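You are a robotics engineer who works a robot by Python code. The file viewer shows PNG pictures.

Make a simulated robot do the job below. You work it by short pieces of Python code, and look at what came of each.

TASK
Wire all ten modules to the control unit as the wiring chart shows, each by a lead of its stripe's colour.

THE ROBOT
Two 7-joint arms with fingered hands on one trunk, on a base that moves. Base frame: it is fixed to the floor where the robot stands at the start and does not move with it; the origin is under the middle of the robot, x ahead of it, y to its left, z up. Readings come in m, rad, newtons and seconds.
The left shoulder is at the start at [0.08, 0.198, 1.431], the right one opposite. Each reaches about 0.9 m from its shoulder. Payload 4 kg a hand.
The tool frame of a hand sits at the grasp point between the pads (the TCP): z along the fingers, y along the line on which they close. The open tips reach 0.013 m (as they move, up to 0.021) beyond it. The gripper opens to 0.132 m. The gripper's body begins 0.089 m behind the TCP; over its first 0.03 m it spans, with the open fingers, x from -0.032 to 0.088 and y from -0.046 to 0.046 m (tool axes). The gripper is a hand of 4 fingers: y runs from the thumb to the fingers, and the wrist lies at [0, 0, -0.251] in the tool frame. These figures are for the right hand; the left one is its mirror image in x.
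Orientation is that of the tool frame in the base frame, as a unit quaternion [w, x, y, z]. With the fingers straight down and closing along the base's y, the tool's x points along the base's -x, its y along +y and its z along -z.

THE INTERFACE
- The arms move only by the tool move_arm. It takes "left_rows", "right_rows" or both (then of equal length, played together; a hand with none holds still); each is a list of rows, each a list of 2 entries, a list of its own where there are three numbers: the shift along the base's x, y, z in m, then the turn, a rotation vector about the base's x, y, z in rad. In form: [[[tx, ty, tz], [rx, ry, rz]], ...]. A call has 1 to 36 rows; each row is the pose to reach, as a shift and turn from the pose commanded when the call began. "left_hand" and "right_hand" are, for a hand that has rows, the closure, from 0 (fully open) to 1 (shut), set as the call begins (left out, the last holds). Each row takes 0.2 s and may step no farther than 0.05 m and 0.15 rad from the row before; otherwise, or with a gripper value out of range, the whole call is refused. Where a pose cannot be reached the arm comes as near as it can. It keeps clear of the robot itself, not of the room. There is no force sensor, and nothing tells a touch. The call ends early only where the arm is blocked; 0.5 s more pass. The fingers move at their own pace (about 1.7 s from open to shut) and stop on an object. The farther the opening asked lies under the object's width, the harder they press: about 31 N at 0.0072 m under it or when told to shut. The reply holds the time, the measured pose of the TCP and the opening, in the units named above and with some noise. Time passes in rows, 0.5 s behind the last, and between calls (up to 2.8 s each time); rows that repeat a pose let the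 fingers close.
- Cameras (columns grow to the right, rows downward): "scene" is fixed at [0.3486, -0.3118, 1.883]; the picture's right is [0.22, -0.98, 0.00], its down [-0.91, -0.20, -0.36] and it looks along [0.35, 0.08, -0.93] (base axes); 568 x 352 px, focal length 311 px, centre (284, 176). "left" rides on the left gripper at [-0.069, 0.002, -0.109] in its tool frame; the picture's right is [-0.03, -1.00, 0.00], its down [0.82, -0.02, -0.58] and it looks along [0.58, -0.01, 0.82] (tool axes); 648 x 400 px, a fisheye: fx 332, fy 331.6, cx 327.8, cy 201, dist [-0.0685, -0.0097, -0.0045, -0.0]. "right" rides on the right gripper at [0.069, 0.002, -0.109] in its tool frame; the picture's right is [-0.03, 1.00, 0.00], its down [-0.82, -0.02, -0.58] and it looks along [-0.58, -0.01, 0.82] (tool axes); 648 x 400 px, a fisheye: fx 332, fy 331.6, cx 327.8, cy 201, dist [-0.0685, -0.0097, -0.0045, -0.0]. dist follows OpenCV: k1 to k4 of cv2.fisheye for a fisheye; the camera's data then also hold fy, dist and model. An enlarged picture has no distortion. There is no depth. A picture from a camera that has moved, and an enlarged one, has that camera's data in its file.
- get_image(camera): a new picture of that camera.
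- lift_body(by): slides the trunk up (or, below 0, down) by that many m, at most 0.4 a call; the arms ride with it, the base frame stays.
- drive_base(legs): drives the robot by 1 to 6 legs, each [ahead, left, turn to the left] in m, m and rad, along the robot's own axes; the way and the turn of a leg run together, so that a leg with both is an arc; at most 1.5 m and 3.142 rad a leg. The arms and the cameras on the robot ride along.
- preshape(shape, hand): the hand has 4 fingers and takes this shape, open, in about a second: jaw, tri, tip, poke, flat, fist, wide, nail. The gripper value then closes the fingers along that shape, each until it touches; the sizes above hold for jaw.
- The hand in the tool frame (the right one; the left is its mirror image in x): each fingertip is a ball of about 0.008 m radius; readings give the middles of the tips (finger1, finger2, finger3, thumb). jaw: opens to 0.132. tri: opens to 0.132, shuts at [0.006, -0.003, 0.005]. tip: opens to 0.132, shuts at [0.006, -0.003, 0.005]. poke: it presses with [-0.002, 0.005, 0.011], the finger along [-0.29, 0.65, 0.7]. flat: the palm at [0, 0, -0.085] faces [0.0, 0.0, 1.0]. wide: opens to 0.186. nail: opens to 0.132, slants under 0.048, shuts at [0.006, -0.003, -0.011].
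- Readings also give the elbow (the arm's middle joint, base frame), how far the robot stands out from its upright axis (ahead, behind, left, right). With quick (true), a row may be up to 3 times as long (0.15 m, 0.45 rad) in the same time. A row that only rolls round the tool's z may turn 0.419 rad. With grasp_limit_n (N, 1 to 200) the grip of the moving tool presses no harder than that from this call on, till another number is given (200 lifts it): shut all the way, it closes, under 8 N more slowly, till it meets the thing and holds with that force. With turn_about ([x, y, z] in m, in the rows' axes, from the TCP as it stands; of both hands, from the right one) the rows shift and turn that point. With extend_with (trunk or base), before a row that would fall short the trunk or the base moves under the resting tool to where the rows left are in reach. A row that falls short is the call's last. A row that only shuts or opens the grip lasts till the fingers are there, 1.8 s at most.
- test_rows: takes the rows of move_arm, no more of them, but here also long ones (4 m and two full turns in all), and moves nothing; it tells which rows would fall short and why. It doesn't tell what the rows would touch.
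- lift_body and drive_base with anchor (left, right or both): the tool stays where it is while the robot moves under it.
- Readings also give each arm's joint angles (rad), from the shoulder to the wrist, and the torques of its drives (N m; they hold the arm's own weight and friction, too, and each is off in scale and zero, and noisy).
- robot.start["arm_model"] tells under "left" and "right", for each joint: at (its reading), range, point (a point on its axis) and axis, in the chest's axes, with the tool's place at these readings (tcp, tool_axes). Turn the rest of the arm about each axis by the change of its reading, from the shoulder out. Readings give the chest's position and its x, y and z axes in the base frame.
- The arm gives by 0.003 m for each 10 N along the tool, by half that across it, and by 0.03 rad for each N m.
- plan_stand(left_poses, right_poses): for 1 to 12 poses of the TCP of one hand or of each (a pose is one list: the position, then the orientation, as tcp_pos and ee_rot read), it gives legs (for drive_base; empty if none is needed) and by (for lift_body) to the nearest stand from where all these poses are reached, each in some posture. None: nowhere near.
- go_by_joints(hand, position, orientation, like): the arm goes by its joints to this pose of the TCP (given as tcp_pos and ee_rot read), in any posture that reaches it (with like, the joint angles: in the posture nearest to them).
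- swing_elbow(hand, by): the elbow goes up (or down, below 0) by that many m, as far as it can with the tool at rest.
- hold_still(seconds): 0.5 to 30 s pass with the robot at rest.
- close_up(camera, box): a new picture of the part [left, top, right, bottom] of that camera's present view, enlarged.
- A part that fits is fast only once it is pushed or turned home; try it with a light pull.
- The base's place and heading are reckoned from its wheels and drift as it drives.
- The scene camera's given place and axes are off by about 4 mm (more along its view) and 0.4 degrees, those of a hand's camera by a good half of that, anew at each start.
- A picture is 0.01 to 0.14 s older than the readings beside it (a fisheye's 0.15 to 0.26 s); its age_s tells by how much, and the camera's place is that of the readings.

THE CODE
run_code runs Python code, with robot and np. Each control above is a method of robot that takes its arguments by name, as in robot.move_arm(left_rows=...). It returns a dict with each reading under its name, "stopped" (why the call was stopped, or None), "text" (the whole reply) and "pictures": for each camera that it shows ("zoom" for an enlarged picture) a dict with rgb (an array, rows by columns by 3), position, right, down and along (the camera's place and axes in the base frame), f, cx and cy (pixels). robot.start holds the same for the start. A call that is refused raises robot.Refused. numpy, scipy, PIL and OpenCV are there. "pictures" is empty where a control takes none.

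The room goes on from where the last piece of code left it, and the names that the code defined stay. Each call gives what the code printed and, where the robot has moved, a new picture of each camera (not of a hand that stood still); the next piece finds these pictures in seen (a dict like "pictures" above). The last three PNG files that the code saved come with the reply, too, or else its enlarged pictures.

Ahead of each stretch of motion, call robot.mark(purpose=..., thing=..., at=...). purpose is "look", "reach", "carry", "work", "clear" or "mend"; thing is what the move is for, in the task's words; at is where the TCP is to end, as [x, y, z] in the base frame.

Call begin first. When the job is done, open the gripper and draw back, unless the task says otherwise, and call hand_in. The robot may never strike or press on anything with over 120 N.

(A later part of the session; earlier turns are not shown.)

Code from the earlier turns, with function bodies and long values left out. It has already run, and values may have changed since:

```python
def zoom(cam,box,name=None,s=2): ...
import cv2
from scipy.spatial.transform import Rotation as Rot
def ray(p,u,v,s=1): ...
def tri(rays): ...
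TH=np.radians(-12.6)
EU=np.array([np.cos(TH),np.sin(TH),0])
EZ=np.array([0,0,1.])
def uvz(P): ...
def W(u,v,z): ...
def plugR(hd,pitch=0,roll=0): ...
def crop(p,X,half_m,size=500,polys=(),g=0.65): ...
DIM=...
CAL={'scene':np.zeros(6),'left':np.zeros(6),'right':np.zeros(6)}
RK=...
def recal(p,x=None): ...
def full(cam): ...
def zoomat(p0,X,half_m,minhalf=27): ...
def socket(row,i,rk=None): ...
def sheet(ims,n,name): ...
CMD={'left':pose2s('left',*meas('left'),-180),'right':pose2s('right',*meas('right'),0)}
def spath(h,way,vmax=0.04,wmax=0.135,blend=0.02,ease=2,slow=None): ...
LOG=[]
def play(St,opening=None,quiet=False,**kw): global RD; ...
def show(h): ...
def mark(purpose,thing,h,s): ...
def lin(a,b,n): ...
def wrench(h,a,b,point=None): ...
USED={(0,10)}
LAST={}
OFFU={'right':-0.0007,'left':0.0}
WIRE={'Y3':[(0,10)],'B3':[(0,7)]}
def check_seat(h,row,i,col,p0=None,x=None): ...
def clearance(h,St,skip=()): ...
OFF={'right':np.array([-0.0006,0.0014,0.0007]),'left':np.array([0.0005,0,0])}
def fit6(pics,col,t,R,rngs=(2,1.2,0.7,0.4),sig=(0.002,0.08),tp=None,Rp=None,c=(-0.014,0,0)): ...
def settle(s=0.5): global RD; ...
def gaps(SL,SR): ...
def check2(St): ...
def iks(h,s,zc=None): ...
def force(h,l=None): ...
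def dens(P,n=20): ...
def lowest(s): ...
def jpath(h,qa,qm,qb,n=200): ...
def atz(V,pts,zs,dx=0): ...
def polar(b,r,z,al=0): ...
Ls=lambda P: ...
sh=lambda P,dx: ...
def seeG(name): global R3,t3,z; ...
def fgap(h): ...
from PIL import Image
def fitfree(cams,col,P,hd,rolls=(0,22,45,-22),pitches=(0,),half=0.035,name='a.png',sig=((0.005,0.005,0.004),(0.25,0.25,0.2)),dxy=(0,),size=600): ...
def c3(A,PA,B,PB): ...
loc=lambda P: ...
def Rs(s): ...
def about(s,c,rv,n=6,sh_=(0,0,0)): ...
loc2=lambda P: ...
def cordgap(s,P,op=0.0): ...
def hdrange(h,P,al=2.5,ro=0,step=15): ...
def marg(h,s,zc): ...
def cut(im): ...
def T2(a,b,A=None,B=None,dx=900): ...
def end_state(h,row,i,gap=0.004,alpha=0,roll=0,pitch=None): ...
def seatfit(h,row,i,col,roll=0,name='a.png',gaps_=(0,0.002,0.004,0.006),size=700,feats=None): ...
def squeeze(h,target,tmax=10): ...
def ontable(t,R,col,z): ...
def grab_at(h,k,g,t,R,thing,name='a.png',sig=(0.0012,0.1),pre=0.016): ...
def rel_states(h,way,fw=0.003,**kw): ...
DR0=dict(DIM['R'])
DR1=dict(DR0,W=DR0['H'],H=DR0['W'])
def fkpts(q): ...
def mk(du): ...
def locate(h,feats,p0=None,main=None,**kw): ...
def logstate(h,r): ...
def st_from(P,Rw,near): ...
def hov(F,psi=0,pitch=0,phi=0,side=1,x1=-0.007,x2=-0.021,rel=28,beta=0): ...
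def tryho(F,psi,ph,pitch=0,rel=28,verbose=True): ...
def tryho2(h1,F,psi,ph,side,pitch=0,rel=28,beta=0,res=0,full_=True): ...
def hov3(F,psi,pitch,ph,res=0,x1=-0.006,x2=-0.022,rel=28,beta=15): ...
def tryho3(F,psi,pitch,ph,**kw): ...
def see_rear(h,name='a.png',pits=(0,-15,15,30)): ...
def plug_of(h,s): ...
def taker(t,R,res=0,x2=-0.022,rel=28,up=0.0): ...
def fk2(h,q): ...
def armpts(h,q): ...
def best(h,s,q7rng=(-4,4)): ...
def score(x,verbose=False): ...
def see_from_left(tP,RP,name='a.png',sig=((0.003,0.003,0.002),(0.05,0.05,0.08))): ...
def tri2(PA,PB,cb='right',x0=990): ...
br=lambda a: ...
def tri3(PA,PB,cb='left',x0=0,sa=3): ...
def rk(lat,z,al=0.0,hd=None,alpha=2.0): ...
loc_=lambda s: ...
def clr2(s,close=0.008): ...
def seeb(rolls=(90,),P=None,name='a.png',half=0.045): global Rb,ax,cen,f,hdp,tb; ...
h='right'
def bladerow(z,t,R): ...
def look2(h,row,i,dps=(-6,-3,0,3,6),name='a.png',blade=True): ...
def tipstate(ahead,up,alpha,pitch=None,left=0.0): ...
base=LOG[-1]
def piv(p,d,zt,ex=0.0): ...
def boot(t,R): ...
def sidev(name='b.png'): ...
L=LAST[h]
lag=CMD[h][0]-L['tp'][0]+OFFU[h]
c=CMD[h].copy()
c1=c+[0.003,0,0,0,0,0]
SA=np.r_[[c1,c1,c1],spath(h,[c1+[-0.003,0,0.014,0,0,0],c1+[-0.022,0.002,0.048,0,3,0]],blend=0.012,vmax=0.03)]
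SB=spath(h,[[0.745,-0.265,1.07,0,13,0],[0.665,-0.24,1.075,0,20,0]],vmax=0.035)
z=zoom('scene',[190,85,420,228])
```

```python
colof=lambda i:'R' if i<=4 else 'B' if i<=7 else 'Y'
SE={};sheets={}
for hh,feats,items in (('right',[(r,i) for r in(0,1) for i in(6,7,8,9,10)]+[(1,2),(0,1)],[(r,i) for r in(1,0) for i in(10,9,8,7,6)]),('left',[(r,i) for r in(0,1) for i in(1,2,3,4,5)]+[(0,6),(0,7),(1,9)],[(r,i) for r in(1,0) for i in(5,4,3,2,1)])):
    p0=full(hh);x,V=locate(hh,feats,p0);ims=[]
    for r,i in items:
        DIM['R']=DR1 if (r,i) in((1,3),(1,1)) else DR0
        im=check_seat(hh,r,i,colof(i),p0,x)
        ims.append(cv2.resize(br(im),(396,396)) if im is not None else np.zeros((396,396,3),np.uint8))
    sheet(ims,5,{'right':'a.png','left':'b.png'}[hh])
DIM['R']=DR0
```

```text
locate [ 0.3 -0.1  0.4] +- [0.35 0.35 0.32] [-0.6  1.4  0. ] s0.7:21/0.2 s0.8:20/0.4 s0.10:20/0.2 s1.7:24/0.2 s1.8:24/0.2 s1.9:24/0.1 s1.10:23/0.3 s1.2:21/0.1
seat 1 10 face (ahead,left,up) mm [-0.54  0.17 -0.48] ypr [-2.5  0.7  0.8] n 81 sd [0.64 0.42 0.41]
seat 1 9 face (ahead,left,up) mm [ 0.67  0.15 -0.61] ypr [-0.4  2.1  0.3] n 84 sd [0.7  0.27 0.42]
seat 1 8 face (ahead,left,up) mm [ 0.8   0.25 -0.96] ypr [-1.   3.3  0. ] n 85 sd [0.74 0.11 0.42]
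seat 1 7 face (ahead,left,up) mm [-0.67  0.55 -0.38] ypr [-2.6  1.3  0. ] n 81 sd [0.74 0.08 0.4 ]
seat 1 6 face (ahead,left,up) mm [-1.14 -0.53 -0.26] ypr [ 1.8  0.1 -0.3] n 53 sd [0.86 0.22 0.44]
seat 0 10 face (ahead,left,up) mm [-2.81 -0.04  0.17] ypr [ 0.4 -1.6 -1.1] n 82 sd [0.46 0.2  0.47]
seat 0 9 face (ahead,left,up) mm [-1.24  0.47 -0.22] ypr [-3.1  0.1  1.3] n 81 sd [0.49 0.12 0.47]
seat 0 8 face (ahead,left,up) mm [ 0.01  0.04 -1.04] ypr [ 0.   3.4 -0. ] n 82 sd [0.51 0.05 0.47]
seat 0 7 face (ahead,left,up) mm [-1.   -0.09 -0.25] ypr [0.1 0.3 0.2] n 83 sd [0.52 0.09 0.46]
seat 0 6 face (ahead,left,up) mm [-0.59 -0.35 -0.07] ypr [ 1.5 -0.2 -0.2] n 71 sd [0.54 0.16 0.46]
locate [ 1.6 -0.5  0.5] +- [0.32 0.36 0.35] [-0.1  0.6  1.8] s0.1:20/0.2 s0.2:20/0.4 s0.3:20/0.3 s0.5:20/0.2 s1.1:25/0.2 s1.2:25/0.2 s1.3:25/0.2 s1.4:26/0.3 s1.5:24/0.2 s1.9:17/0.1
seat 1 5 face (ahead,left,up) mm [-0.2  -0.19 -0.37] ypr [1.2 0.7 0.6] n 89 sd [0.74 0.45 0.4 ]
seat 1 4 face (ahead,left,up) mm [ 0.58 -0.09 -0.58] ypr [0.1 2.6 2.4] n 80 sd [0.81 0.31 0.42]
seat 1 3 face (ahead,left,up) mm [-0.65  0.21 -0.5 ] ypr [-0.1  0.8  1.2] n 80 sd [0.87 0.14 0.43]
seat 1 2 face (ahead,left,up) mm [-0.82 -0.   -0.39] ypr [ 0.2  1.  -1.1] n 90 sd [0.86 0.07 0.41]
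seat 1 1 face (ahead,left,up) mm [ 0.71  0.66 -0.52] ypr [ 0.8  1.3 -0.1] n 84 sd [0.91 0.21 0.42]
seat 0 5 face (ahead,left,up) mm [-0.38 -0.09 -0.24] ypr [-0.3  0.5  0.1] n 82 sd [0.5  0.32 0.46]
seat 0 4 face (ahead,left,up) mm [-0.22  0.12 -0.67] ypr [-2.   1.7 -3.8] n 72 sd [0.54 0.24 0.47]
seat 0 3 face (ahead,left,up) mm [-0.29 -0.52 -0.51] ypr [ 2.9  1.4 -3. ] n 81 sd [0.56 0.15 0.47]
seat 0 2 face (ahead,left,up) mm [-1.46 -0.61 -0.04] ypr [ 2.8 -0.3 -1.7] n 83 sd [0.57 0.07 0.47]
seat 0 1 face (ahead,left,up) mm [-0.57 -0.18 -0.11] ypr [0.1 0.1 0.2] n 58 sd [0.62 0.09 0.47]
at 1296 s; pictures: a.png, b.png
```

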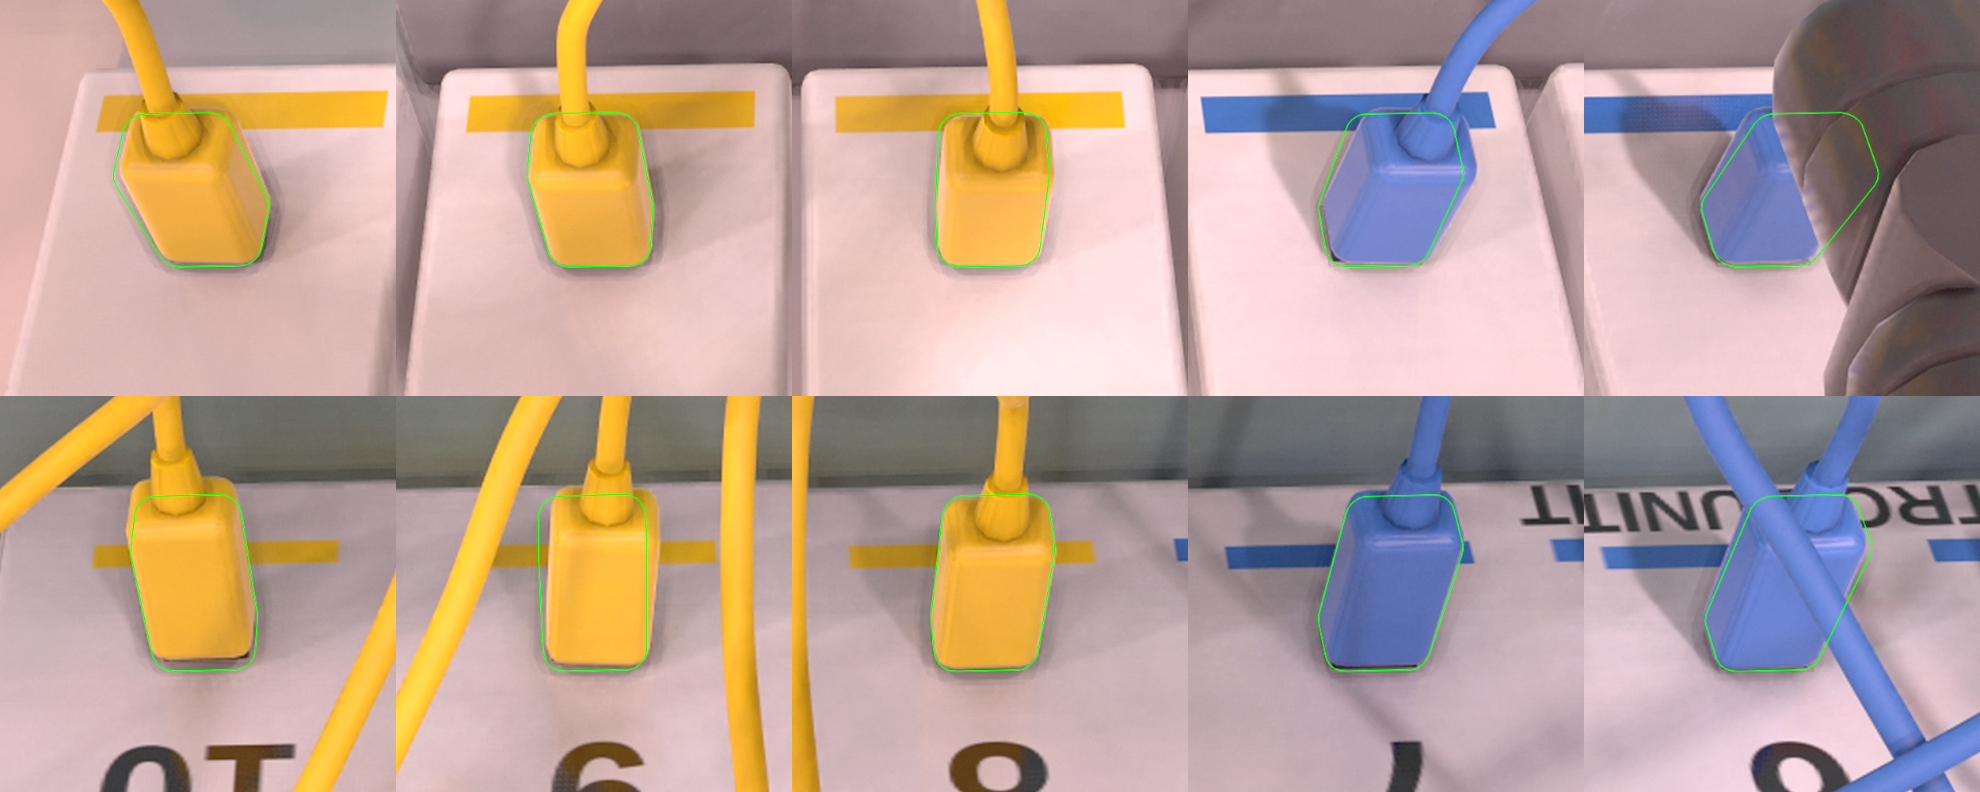

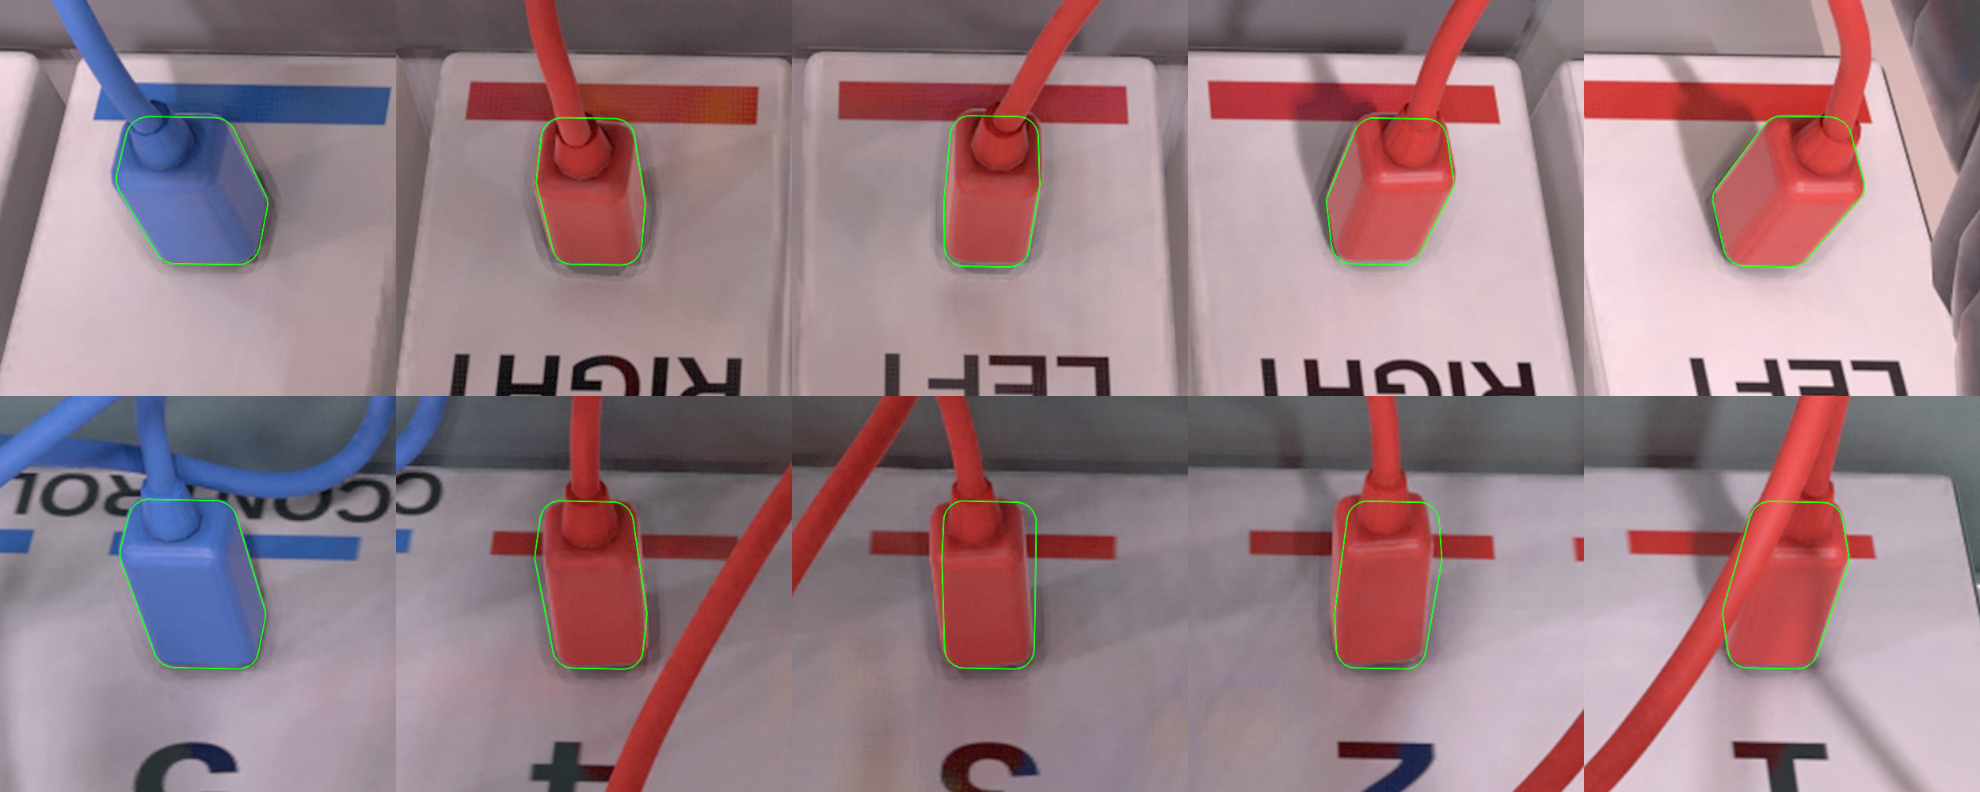

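```python
print(CAL.keys())
ps=full('scene');ims=[]
for r in (1,0):
    for i in range(1,11):
        t=socket(r,i);z=zoomat(ps,t-0.008*EU,0.02);ims.append(br(crop(z,t-0.008*EU,0.02,396,[])))
sheet(ims[:10],5,'a.png');sheet(ims[10:],5,'b.png')
```

```text
dict_keys(['scene', 'left', 'right'])
at 1296 s; pictures: a.png, b.png
```

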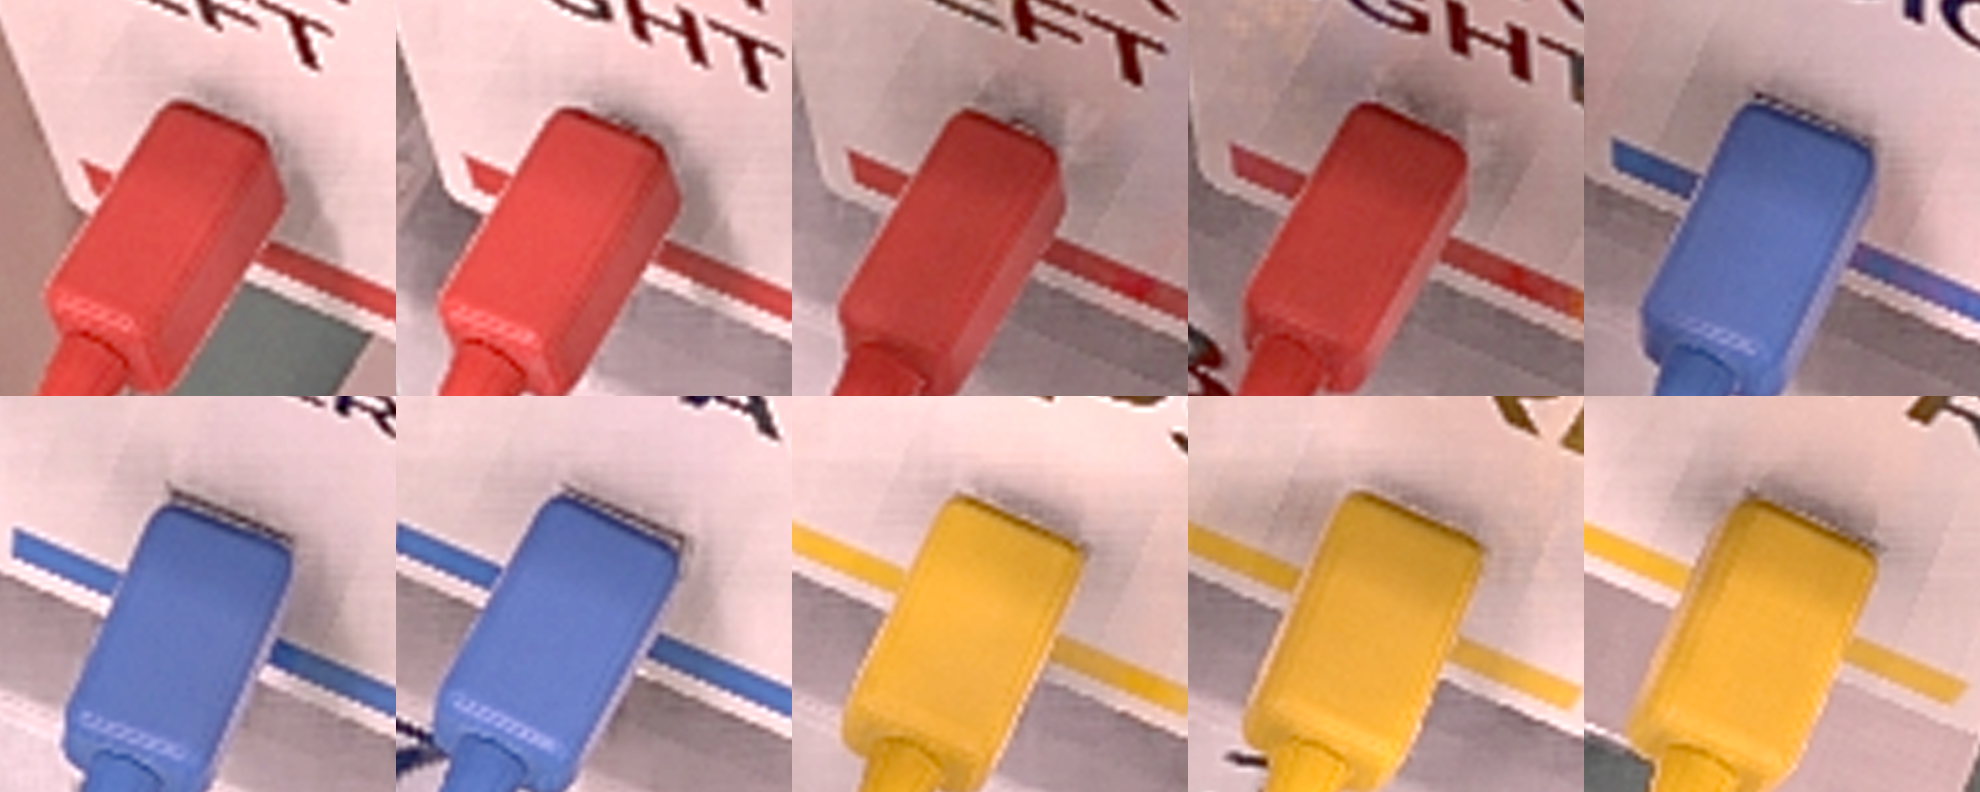

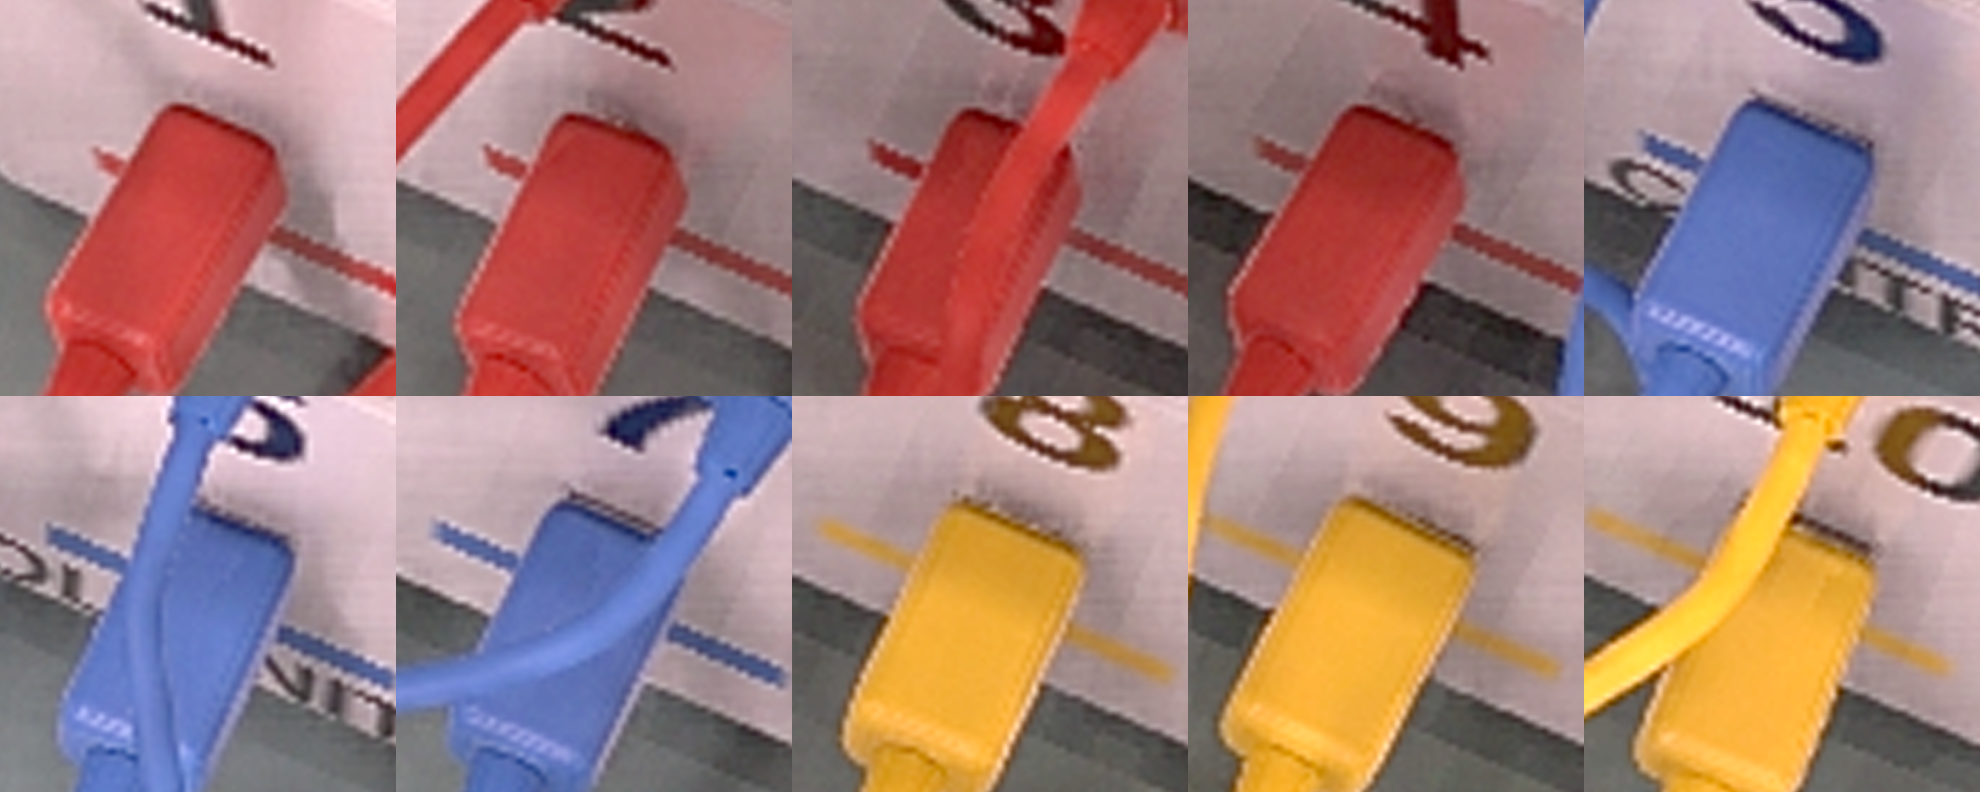

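```python
ALL=[(r,i) for r in(0,1) for i in range(1,11)]
def seats_all(items=ALL):
    P0={c:full(c) for c in('scene','left','right')};XX={}
    XX['scene'],_=locate('scene',[(r,i) for r,i in ALL],P0['scene'],sig=(0.001,0.001),verbose=False)
    for c in('left','right'):
        F=[]
        for r,i in ALL:
            X=socket(r,i)-0.011*EZ
            if (X-P0[c]['position'])@P0[c]['along']>0.05 and np.linalg.norm(X-P0[c]['position'])<0.48: F.append((r,i))
        XX[c],_=locate(c,F,P0[c],verbose=False)
    out={}
    for r,i in items:
        DIM['R']=DR1 if (r,i) in((1,3),(1,1)) else DR0;col=colof(i);t=socket(r,i);R=plugR(TH+RK['yaw']);ZZ={}
        for c in P0:
            z=zoomat(P0[c],t-0.012*EU,0.028)
            if z is not None: recal(z,CAL[c]+XX[c]);ZZ[c]=z
        near='left' if i<=5 else 'right';txt=''
        for cs in (['scene'],[near],['scene',near]):
            if not all(c in ZZ for c in cs): continue
            o=max([fit6([ZZ[c] for c in cs],col,t-g*EU,R,(1.5,1,0.7,0.4),((0.003,0.001,0.00025),(0.04,0.03,0.04)),c=(0.003,0,0)) for g in(0,0.001,0.002)],key=lambda o:o[2]-5*o[3])
            d=uvz(o[0]-t)*1000;e=Rot.from_matrix(R.T@o[1]).as_euler('ZYX',degrees=True);txt+=' | %s gap %.2f z %.2f p %.1f n %d'%('+'.join(c[0] for c in cs),-d[0],d[2],-e[1],o[2]);out[r,i]=(-d[0],o[0],o[1])
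        print((r,i),txt)
    DIM['R']=DR0;return out
G0=seats_all()
```

```text
(0, 1)  | s gap 1.03 z -0.00 p -0.1 n 92 | l gap 0.65 z -0.02 p 0.1 n 58 | s+l gap 0.97 z 0.11 p -0.6 n 151
(0, 2)  | s gap 1.46 z -0.03 p 0.2 n 93 | l gap 1.47 z -0.04 p 0.3 n 83 | s+l gap 1.51 z -0.02 p 0.2 n 176
(0, 3)  | s gap 1.20 z -0.02 p 0.2 n 78 | l gap 0.98 z 0.03 p -1.5 n 80 | s+l gap 1.04 z 0.05 p -1.6 n 160
(0, 4)  | s gap 1.38 z 0.02 p -0.5 n 88 | l gap 1.12 z 0.01 p -1.8 n 78 | s+l gap 1.27 z 0.08 p -1.9 n 168
(0, 5)  | s gap 0.97 z 0.01 p -0.1 n 74 | l gap 0.68 z -0.01 p -0.6 n 82 | s+l gap 0.96 z 0.14 p -0.8 n 151
(0, 6)  | s gap 0.73 z -0.02 p 0.2 n 81 | r gap 0.64 z -0.03 p 0.2 n 71 | s+r gap 0.67 z -0.02 p 0.2 n 137
(0, 7)  | s gap 1.33 z 0.00 p -0.1 n 73 | r gap 1.24 z -0.02 p -0.3 n 83 | s+r gap 1.27 z -0.00 p -0.4 n 145
(0, 8)  | s gap 1.29 z 0.00 p -0.2 n 91 | r gap 1.19 z 0.09 p -2.9 n 71 | s+r gap 1.52 z 0.23 p -3.8 n 171
(0, 9)  | s gap 1.17 z -0.00 p -0.1 n 91 | r gap 1.44 z -0.03 p -0.1 n 82 | s+r gap 1.20 z -0.16 p 0.3 n 172
(0, 10)  | s gap 2.24 z 0.00 p -0.2 n 74 | r gap 2.49 z -0.10 p 1.8 n 82 | s+r gap 2.15 z -0.26 p 2.4 n 156
(1, 1)  | s gap 0.98 z 0.00 p -0.1 n 87 | l gap 0.41 z -0.00 p -1.5 n 77 | s+l gap 1.05 z 0.20 p -2.0 n 162
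(1, 2)  | s gap 1.64 z -0.00 p -0.2 n 84 | l gap 1.73 z 0.02 p -1.1 n 89 | s+l gap 1.76 z 0.02 p -1.2 n 175
(1, 3)  | s gap 2.04 z 0.00 p -0.1 n 78 | l gap 1.62 z -0.04 p -0.8 n 80 | s+l gap 2.09 z 0.10 p -1.3 n 163
(1, 4)  | s gap 0.99 z -0.00 p -0.1 n 57 | l gap 1.06 z 0.15 p -2.9 n 81 | s+l gap 1.29 z 0.23 p -3.0 n 135
(1, 5)  | s gap 0.90 z 0.00 p -0.2 n 74 | l gap 0.92 z -0.04 p -0.7 n 90 | s+l gap 0.88 z -0.06 p -0.7 n 155
(1, 6)  | s gap 1.41 z 0.00 p -0.2 n 74 | r gap 1.62 z -0.02 p -0.3 n 54 | s+r gap 1.46 z -0.10 p -0.5 n 116
(1, 7)  | s gap 1.23 z -0.01 p -0.0 n 77 | r gap 1.36 z 0.01 p -1.1 n 83 | s+r gap 1.42 z 0.02 p -1.2 n 144
(1, 8)  | s gap 0.96 z -0.01 p -0.0 n 76 | r gap 1.16 z 0.07 p -3.3 n 76 | s+r gap 1.33 z 0.12 p -3.7 n 159
(1, 9)  | s gap 0.39 z -0.01 p -0.0 n 77 | r gap 0.64 z 0.06 p -2.4 n 85 | s+r gap 0.62 z 0.06 p -2.4 n 144
(1, 10)  | s gap 1.19 z -0.02 p -0.0 n 80 | r gap 1.28 z -0.09 p -0.8 n 81 | s+r gap 1.27 z -0.10 p -0.9 n 142
at 1296 s; pictures: 5031_zoom.png, 5032_zoom.png, 5033_zoom.png
```

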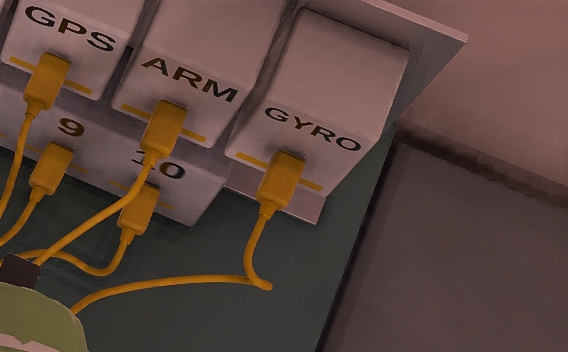

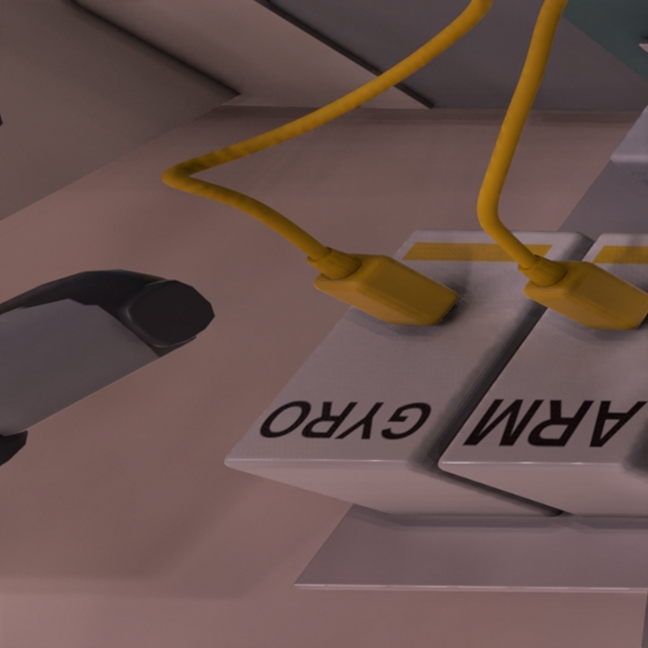

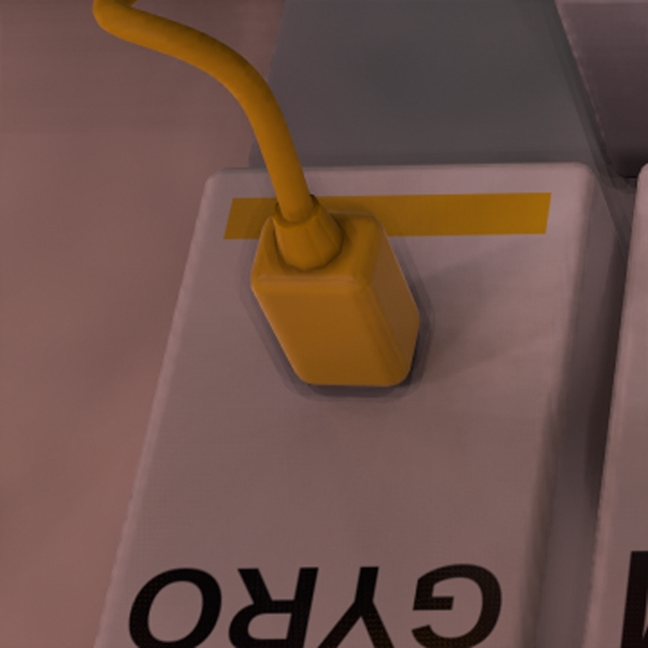

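```python
X=W(0.76,-0.29,0.93)
Z={c:zoomat(full(c),X,0.10) for c in ('scene','left','right')}
sheet([Image.fromarray(br(Z[c]['rgb'])).resize((990,int(990*Z[c]['rgb'].shape[0]/Z[c]['rgb'].shape[1])),Image.BICUBIC) for c in ('left','right')],2,'a.png')
Image.fromarray(br(Z['scene']['rgb'])).resize((1704,1056),Image.BICUBIC).save('b.png')
print([uvz(socket(*k)).round(4) for k in((0,10),(1,3),(1,2))],DR0,DR1)
```

```text
[array([ 0.8433, -0.2936,  0.8852]), array([0.8419, 0.1005, 0.9902]), array([0.8417, 0.1645, 0.9902])] {'L': 0.027571236237034273, 'W': 0.01376969576148532, 'H': 0.013082420917794378, 'r': 0.003039328042439967} {'L': 0.027571236237034273, 'W': 0.013082420917794378, 'H': 0.01376969576148532, 'r': 0.003039328042439967}
at 1296 s; pictures: a.png, b.png
```

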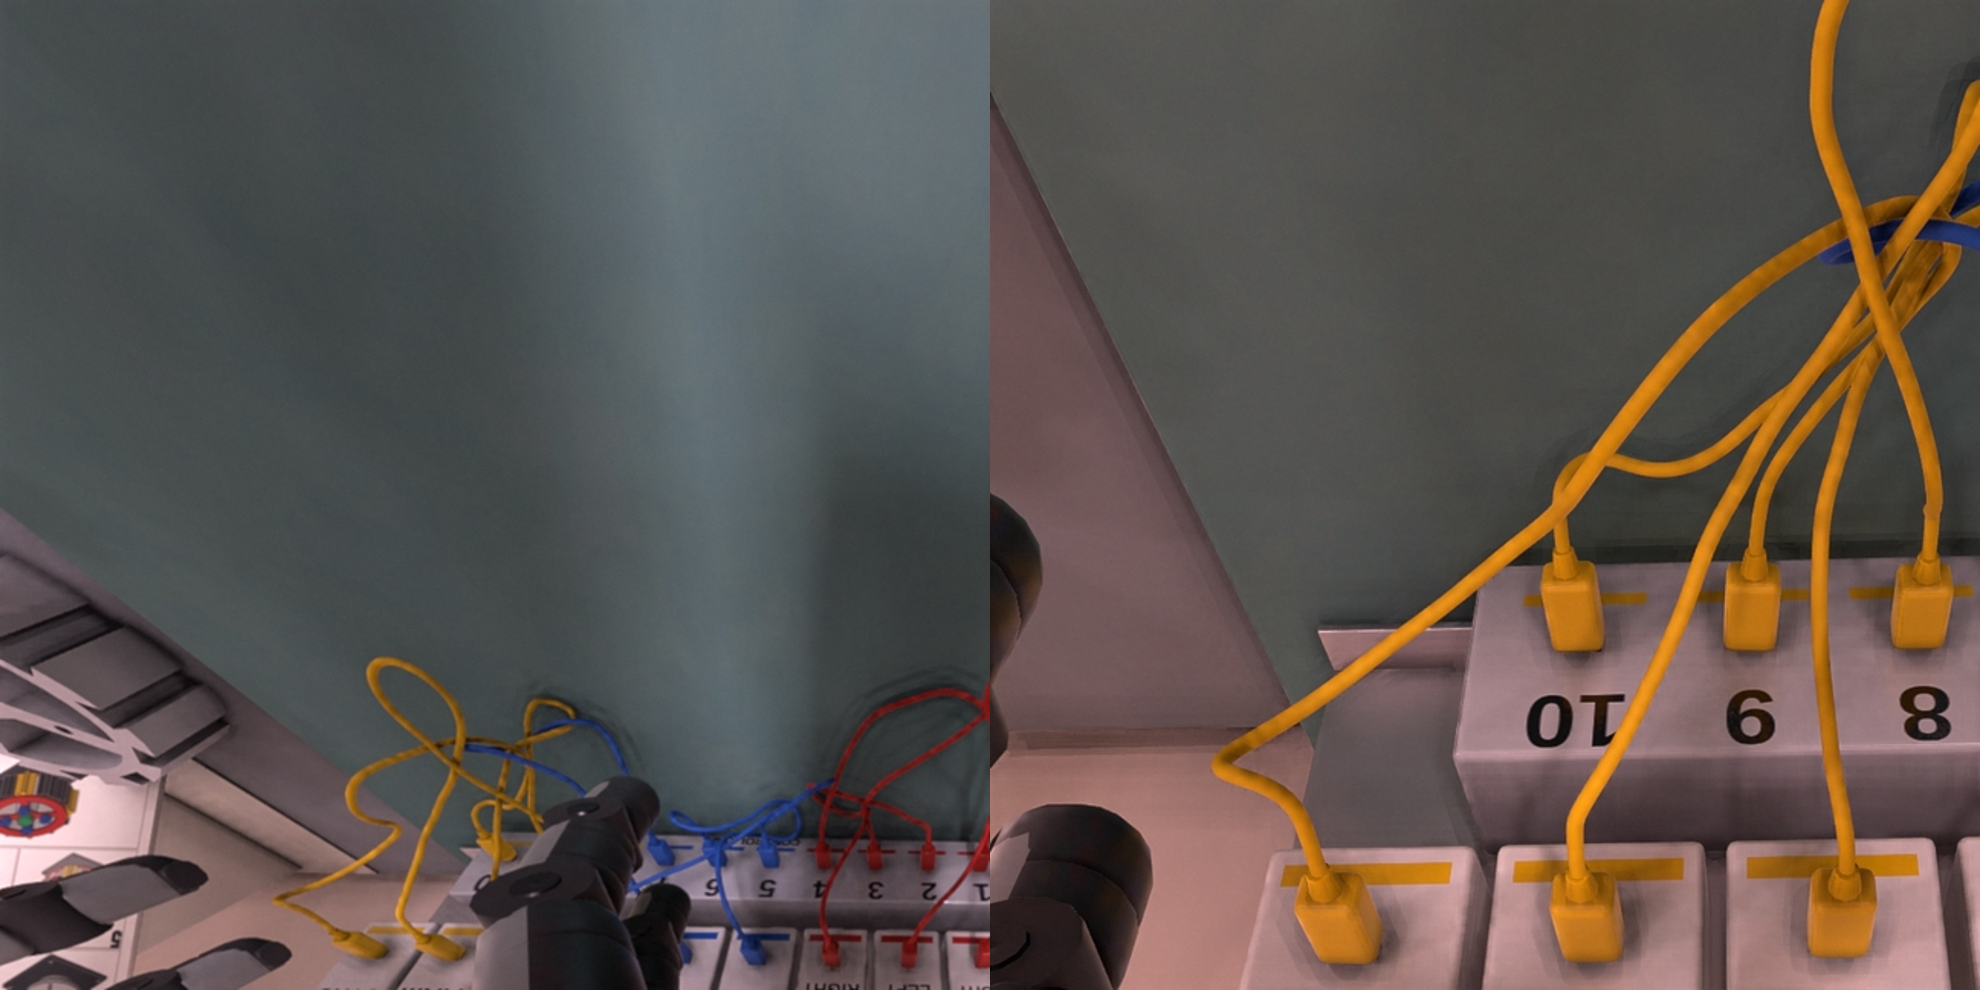

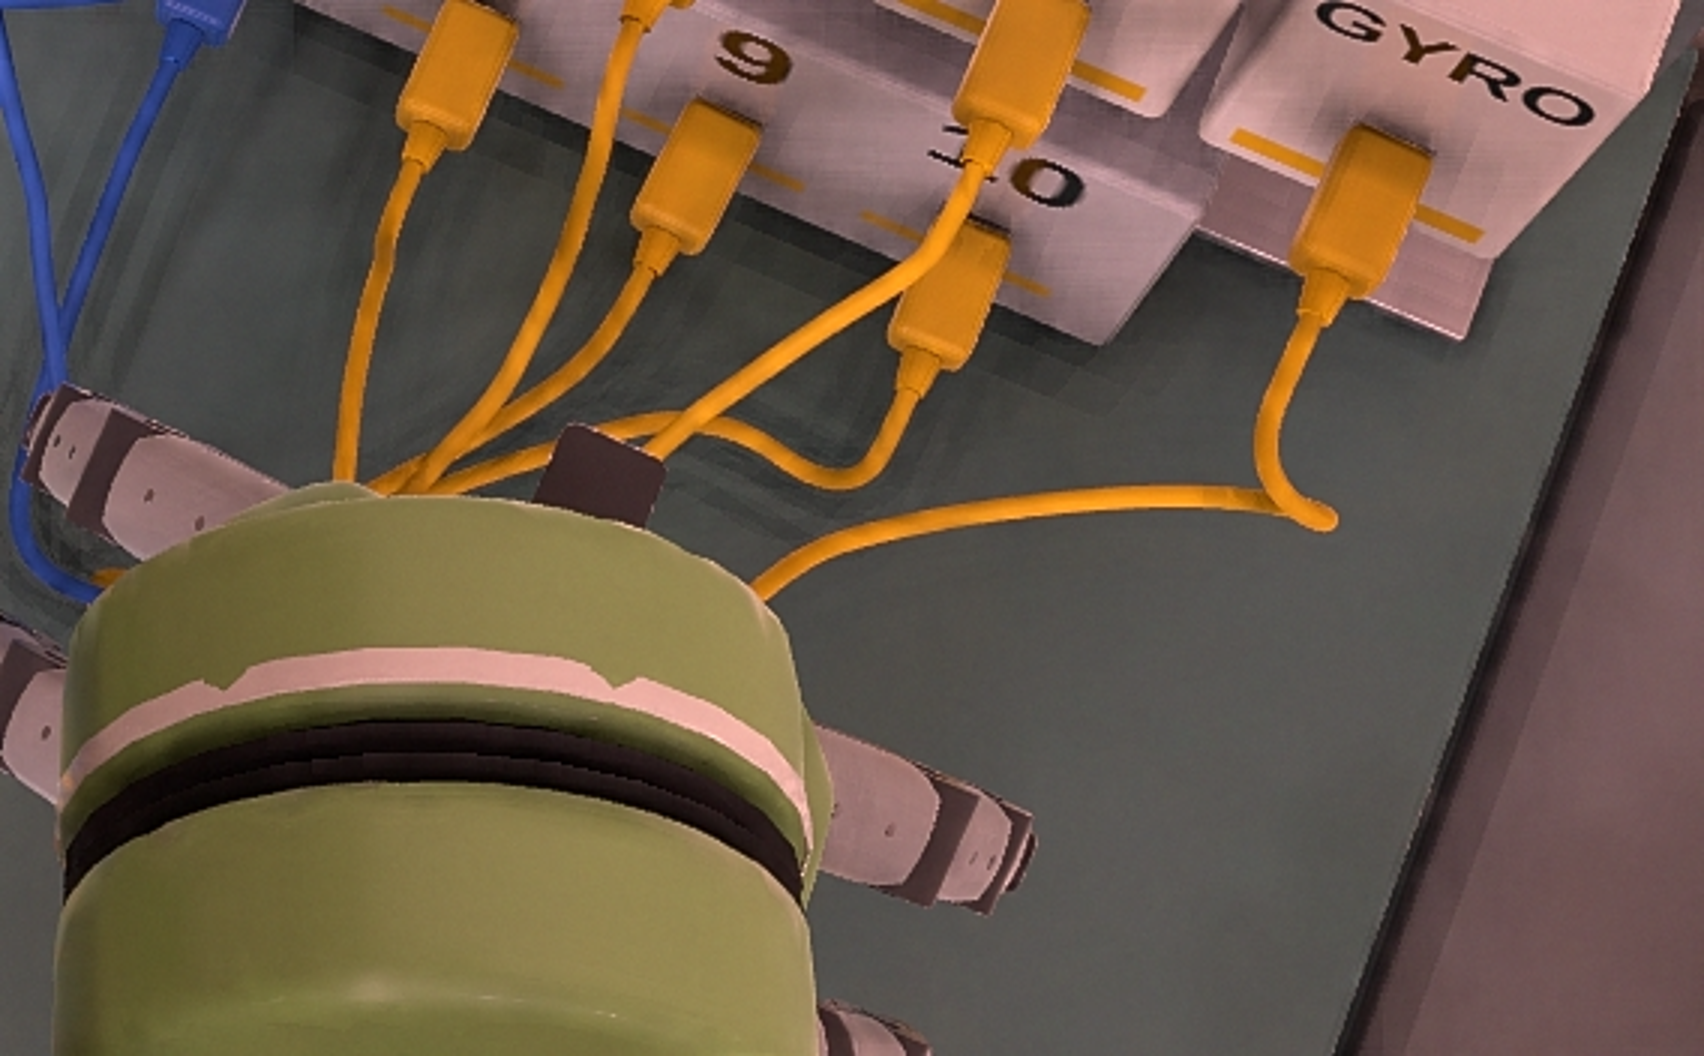

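```python
def tri4(PA,PB):
    s=990/648;RB_=[ray(Z['left'],x,y,s) for x,y in dens(PB)];ob=RB_[0][0];DB=np.array([d for o,d in RB_]);out=[]
    for x,y in PA:
        o,d=ray(Z['right'],x-990,y,s);n=np.cross(ob-o,d);n/=np.linalg.norm(n);sg=DB@n;k=np.where(sg[:-1]*sg[1:]<=0)[0]
        c=[uvz(tri([(o,d),(ob,DB[j])])[0]).round(3) for j in k];c=[q for q in c if 0.83<q[2]<1.02];print('  ',(x,y),[list(map(float,q)) for q in c])
print('GYRO');tri4([(1315,870),(1280,800),(1222,762),(1330,690),(1450,600),(1560,510),(1630,410),(1720,310),(1820,235)],[(335,935),(300,910),(277,903),(330,878),(385,845),(396,828),(360,815),(352,790),(380,762),(440,745),(500,742)])
print('ARM');tri4([(1577,870),(1582,810),(1630,720),(1680,610),(1730,500),(1800,385),(1880,275),(1960,160)],[(410,930),(403,900),(425,830),(452,775),(460,735),(440,690),(390,662),(370,675)])
print('P10');tri3([(915,395),(880,455),(835,480),(770,450),(700,420),(600,435),(450,482)],[(1562,545),(1562,490),(1590,462),(1660,470),(1720,450),(1780,400),(1850,330)],cb='right',x0=990)
print('GYRO s');tri3([(1310,325),(1270,420),(1280,490),(1328,520),(1200,497),(1050,503),(900,525),(770,585)],[(1315,870),(1280,800),(1222,762),(1330,690),(1450,600),(1560,510),(1630,410),(1720,310),(1820,235)],cb='right',x0=990)
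print('ARM s');_=tri3([(975,180),(930,255),(820,325),(730,390),(660,450)],[(1577,870),(1582,810),(1630,720),(1680,610),(1730,500),(1800,385),(1880,275),(1960,160)],cb='right',x0=990)
```

```text
GYRO
   (1315, 870) [[0.805, -0.346, 0.99]]
   (1280, 800) [[0.783, -0.349, 0.985]]
   (1222, 762) [[0.776, -0.361, 0.979]]
   (1330, 690) [[0.774, -0.339, 0.96]]
   (1450, 600) [[0.765, -0.311, 0.94]]
   (1560, 510) [[0.744, -0.283, 0.933]]
   (1630, 410) [[0.708, -0.263, 0.946]]
   (1720, 310) [[0.691, -0.245, 0.938]]
   (1820, 235) [[0.689, -0.226, 0.919]]
ARM
   (1577, 870) []
   (1582, 810) [[0.79, -0.28, 0.984]]
   (1630, 720) [[0.768, -0.267, 0.976]]
   (1680, 610) [[0.751, -0.256, 0.959]]
   (1730, 500) [[0.735, -0.244, 0.942]]
   (1800, 385) [[0.718, -0.229, 0.926]]
   (1880, 275) [[0.7, -0.213, 0.915]]
   (1960, 160) [[0.681, -0.198, 0.908]]
P10
   (915, 395) [[0.814, -0.297, 0.861], [0.825, -0.299, 0.833]]
   (880, 455) []
   (835, 480) [[0.785, -0.289, 0.875]]
   (770, 450) [[0.789, -0.275, 0.867]]
   (700, 420) [[0.788, -0.261, 0.867]]
   (600, 435) [[0.775, -0.244, 0.872]]
   (450, 482) [[0.756, -0.221, 0.866]]
GYRO s
   (1310, 325) [[0.854, -0.361, 0.877]]
   (1270, 420) [[0.785, -0.345, 0.991], [0.812, -0.354, 0.926]]
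   (1280, 490) [[0.777, -0.352, 0.985], [0.786, -0.355, 0.96]]
   (1328, 520) []
   (1200, 497) [[0.763, -0.338, 1.001], [0.78, -0.344, 0.957]]
   (1050, 503) [[0.774, -0.322, 0.941]]
   (900, 525) [[0.762, -0.299, 0.931]]
   (770, 585) [[0.738, -0.281, 0.941]]
ARM s
   (975, 180) []
   (930, 255) []
   (820, 325) [[0.775, -0.27, 0.973]]
   (730, 390) [[0.762, -0.26, 0.96]]
   (660, 450) [[0.748, -0.253, 0.955]]
at 1296 s; pictures: none, as the robot has not moved
```

```python
CORD=dict(GYRO=[(0.805,-0.346,0.99),(0.783,-0.349,0.985),(0.776,-0.361,0.979),(0.776,-0.341,0.958),(0.772,-0.32,0.941),(0.762,-0.299,0.931),(0.742,-0.282,0.936),(0.708,-0.263,0.946),(0.691,-0.245,0.938),(0.689,-0.226,0.919)],
ARM=[(0.805,-0.284,0.99),(0.79,-0.28,0.984),(0.768,-0.267,0.976),(0.751,-0.256,0.959),(0.735,-0.244,0.942),(0.718,-0.229,0.926),(0.70,-0.213,0.915)],
P10=[(0.805,-0.294,0.885),(0.79,-0.293,0.88),(0.785,-0.289,0.875),(0.789,-0.275,0.867),(0.788,-0.261,0.867),(0.775,-0.244,0.872),(0.756,-0.221,0.866)])
yaw=np.degrees(RK['yaw']);print(yaw)
gR=np.r_[uvz(socket(0,10))+[-0.0215,0,0.001],yaw,44,0];gR[:3]-=[0.0008,-0.0022,-0.0003]
pR=gR+[-0.028,0,0.003,0,0,0]
SR=spath('right',[[0.655,-0.30,1.02,2,30,0],[0.675,-0.328,0.925,4,42,0],[0.715,-0.322,0.897,3,44,0],[0.768,-0.296,0.892,yaw,44,0],pR],vmax=0.028,blend=0.015,slow=(0.07,0.012))
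gL=np.r_[uvz(socket(1,3))+[-0.0205,0,0.002],yaw,5,0];gL[:3]-=OFF['left']
pL=gL+[-0.008,0,0.028,0,0,0]
SL=spath('left',[[0.76,0.095,1.065,0,11,0],pL],vmax=0.022,blend=0.03)
print(len(SR),len(SL),check2({'left':SL,'right':SR}),clearance('left',np.r_[SL,[gL]],skip={(1,3)}),clearance('right',np.r_[SR,[gR]],skip={(0,10)}),gaps(SL,SR))
for s in np.r_[SR[2:],[gR]]: print(s.round(3),round(lowest(s),3),{k:cordgap(s,P) for k,P in CORD.items()},round(float(max([m for m,q in iks('right',s)]+[-1])),2))
```

```text
0.2042673096541731
16 11 right hand would fall short: row 7, 8, 9, 10, 11, 12, 13, 14, 15, 16 (row 7: joint 5 at its end (1 is at the shoulder); short by 0.016 m and 0.035 rad; another posture of the arm reaches the last pose; with extend_with the robot looks for a place from which the rows are in reach)
left fingertips at the last pose, as now bent (base frame): [[0.766, -0.145, 1.017], [0.801, -0.153, 1.021], [0.832, -0.008, 1.02], [0.797, -0.001, 1.016]]
right fingertips at the last pose, as now bent (base frame): [[0.701, -0.381, 0.864], [0.726, -0.387, 0.889], [0.694, -0.531, 0.89], [0.668, -0.525, 0.863]] (0.0116, 'rack', 11, 8) (0.0002, (0, 9), 16, 2) 0.2171
[ 0.658 -0.283  1.035  1.446 27.229  0.   ] 1.01 {'GYRO': (0.092, 0), 'ARM': (0.111, 0), 'P10': (0.19, 0)} 0.6
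[ 0.656 -0.3    1.015  2.081 30.531  0.   ] 0.988 {'GYRO': (0.078, 0), 'ARM': (0.103, 0), 'P10': (0.179, 0)} 0.56
[ 0.661 -0.309  0.991  2.618 33.709  0.   ] 0.962 {'GYRO': (0.06, 0), 'ARM': (0.089, 0), 'P10': (0.16, 0)} 0.56
[ 0.666 -0.316  0.966  3.142 36.849  0.   ] 0.936 {'GYRO': (0.048, 0), 'ARM': (0.08, 0), 'P10': (0.14, 0)} 0.58
[ 0.672 -0.323  0.941  3.665 39.991  0.   ] 0.909 {'GYRO': (0.043, 2), 'ARM': (0.076, 2), 'P10': (0.123, 0)} 0.61
[ 0.684 -0.327  0.919  3.758 42.449  0.   ] 0.886 {'GYRO': (0.038, 2), 'ARM': (0.067, 2), 'P10': (0.102, 0)} 0.67
[ 0.707 -0.323  0.903  3.204 43.559  0.   ] 0.87 {'GYRO': (0.026, 3), 'ARM': (0.054, 3), 'P10': (0.075, 0)} 0.72
[ 0.729 -0.315  0.896  2.242 44.     0.   ] 0.862 {'GYRO': (0.007, 4), 'ARM': (0.035, 4), 'P10': (0.05, 0)} 0.77
[ 0.74  -0.31   0.895  1.69  44.     0.   ] 0.861 {'GYRO': (0.001, 4), 'ARM': (0.024, 4), 'P10': (0.039, 0)} 0.8
[ 0.75  -0.305  0.894  1.137 44.     0.   ] 0.86 {'GYRO': (-0.005, 5), 'ARM': (0.013, 4), 'P10': (0.029, 0)} 0.83
[ 0.761 -0.3    0.893  0.623 44.     0.   ] 0.859 {'GYRO': (-0.012, 5), 'ARM': (0.005, 4), 'P10': (0.021, 0)} 0.84
[ 0.772 -0.296  0.892  0.304 44.     0.   ] 0.858 {'GYRO': (-0.004, 5), 'ARM': (0.002, 4), 'P10': (0.014, 0)} 0.84
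[ 0.783 -0.293  0.89   0.204 44.     0.   ] 0.857 {'GYRO': (-0.003, 22), 'ARM': (-0.004, 5), 'P10': (0.01, 0)} 0.87
[ 0.793 -0.291  0.889  0.204 44.     0.   ] 0.856 {'GYRO': (-0.007, 22), 'ARM': (-0.006, 5), 'P10': (0.008, 8)} 0.9
[ 0.821 -0.291  0.886  0.204 44.     0.   ] 0.853 {'GYRO': (-0.009, 23), 'ARM': (-0.012, 6), 'P10': (-0.008, 17)} 0.95
at 1296 s; pictures: scene
```

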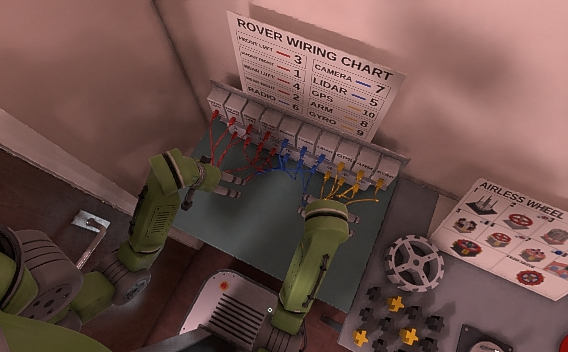

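```python
print(np.round(robot.start['arm_model']['right']['range'],2),np.round(LOG[-1]['right_joint angles'],2))
for al in (28,32,36,40):
    g=gR.copy();g[4]=al;p=g+[-0.028,0,0.003,0,0,0]
    SR=spath('right',[[0.655,-0.30,1.02,2,22,0],[0.675,-0.328,0.925,4,al-8,0],[0.715,-0.322,0.897,3,al-4,0],[0.768,-0.296,0.892,yaw,al,0],p,g],vmax=0.028,blend=0.015,slow=(0.07,0.012))
    print(al,check2({'right':SR}).split('\n')[0])
    print('   ',[np.round(q,2).tolist() for m,q in iks('right',g) if q[4]>0 and q[5]>0][::3])
```

```text
[[-1.87  1.87]
 [-1.15  2.16]
 [-0.45  1.66]
 [ 0.03  2.57]
 [-2.86  2.86]
 [-2.86  2.86]
 [-3.    3.  ]] [-0.05 -0.45  1.1   1.72  1.95  2.72  0.44]
28 every row is in reach
    [[0.09, 0.42, -0.35, 1.74, 2.72, 1.59, 1.0], [0.09, 0.26, -0.03, 1.58, 2.72, 1.58, 1.01], [0.09, 0.11, 0.29, 1.39, 2.74, 1.55, 1.02], [0.09, -0.03, 0.6, 1.15, 2.77, 1.47, 1.05], [0.09, -0.16, 0.92, 0.87, 2.81, 1.36, 1.08]]
32 every row is in reach
    [[0.1, 0.38, -0.35, 1.77, 2.77, 1.48, 1.04], [0.1, 0.22, -0.03, 1.61, 2.77, 1.48, 1.04], [0.1, 0.06, 0.29, 1.42, 2.79, 1.44, 1.05], [0.1, -0.08, 0.6, 1.19, 2.81, 1.36, 1.08], [0.1, -0.21, 0.92, 0.91, 2.85, 1.26, 1.11]]
36 every row is in reach
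    [[0.1, 0.33, -0.35, 1.8, 2.82, 1.36, 1.07], [0.1, 0.17, -0.03, 1.64, 2.82, 1.36, 1.08], [0.1, 0.02, 0.29, 1.44, 2.84, 1.32, 1.09]]
40 every row is in reach
    []
at 1296 s; pictures: scene
```

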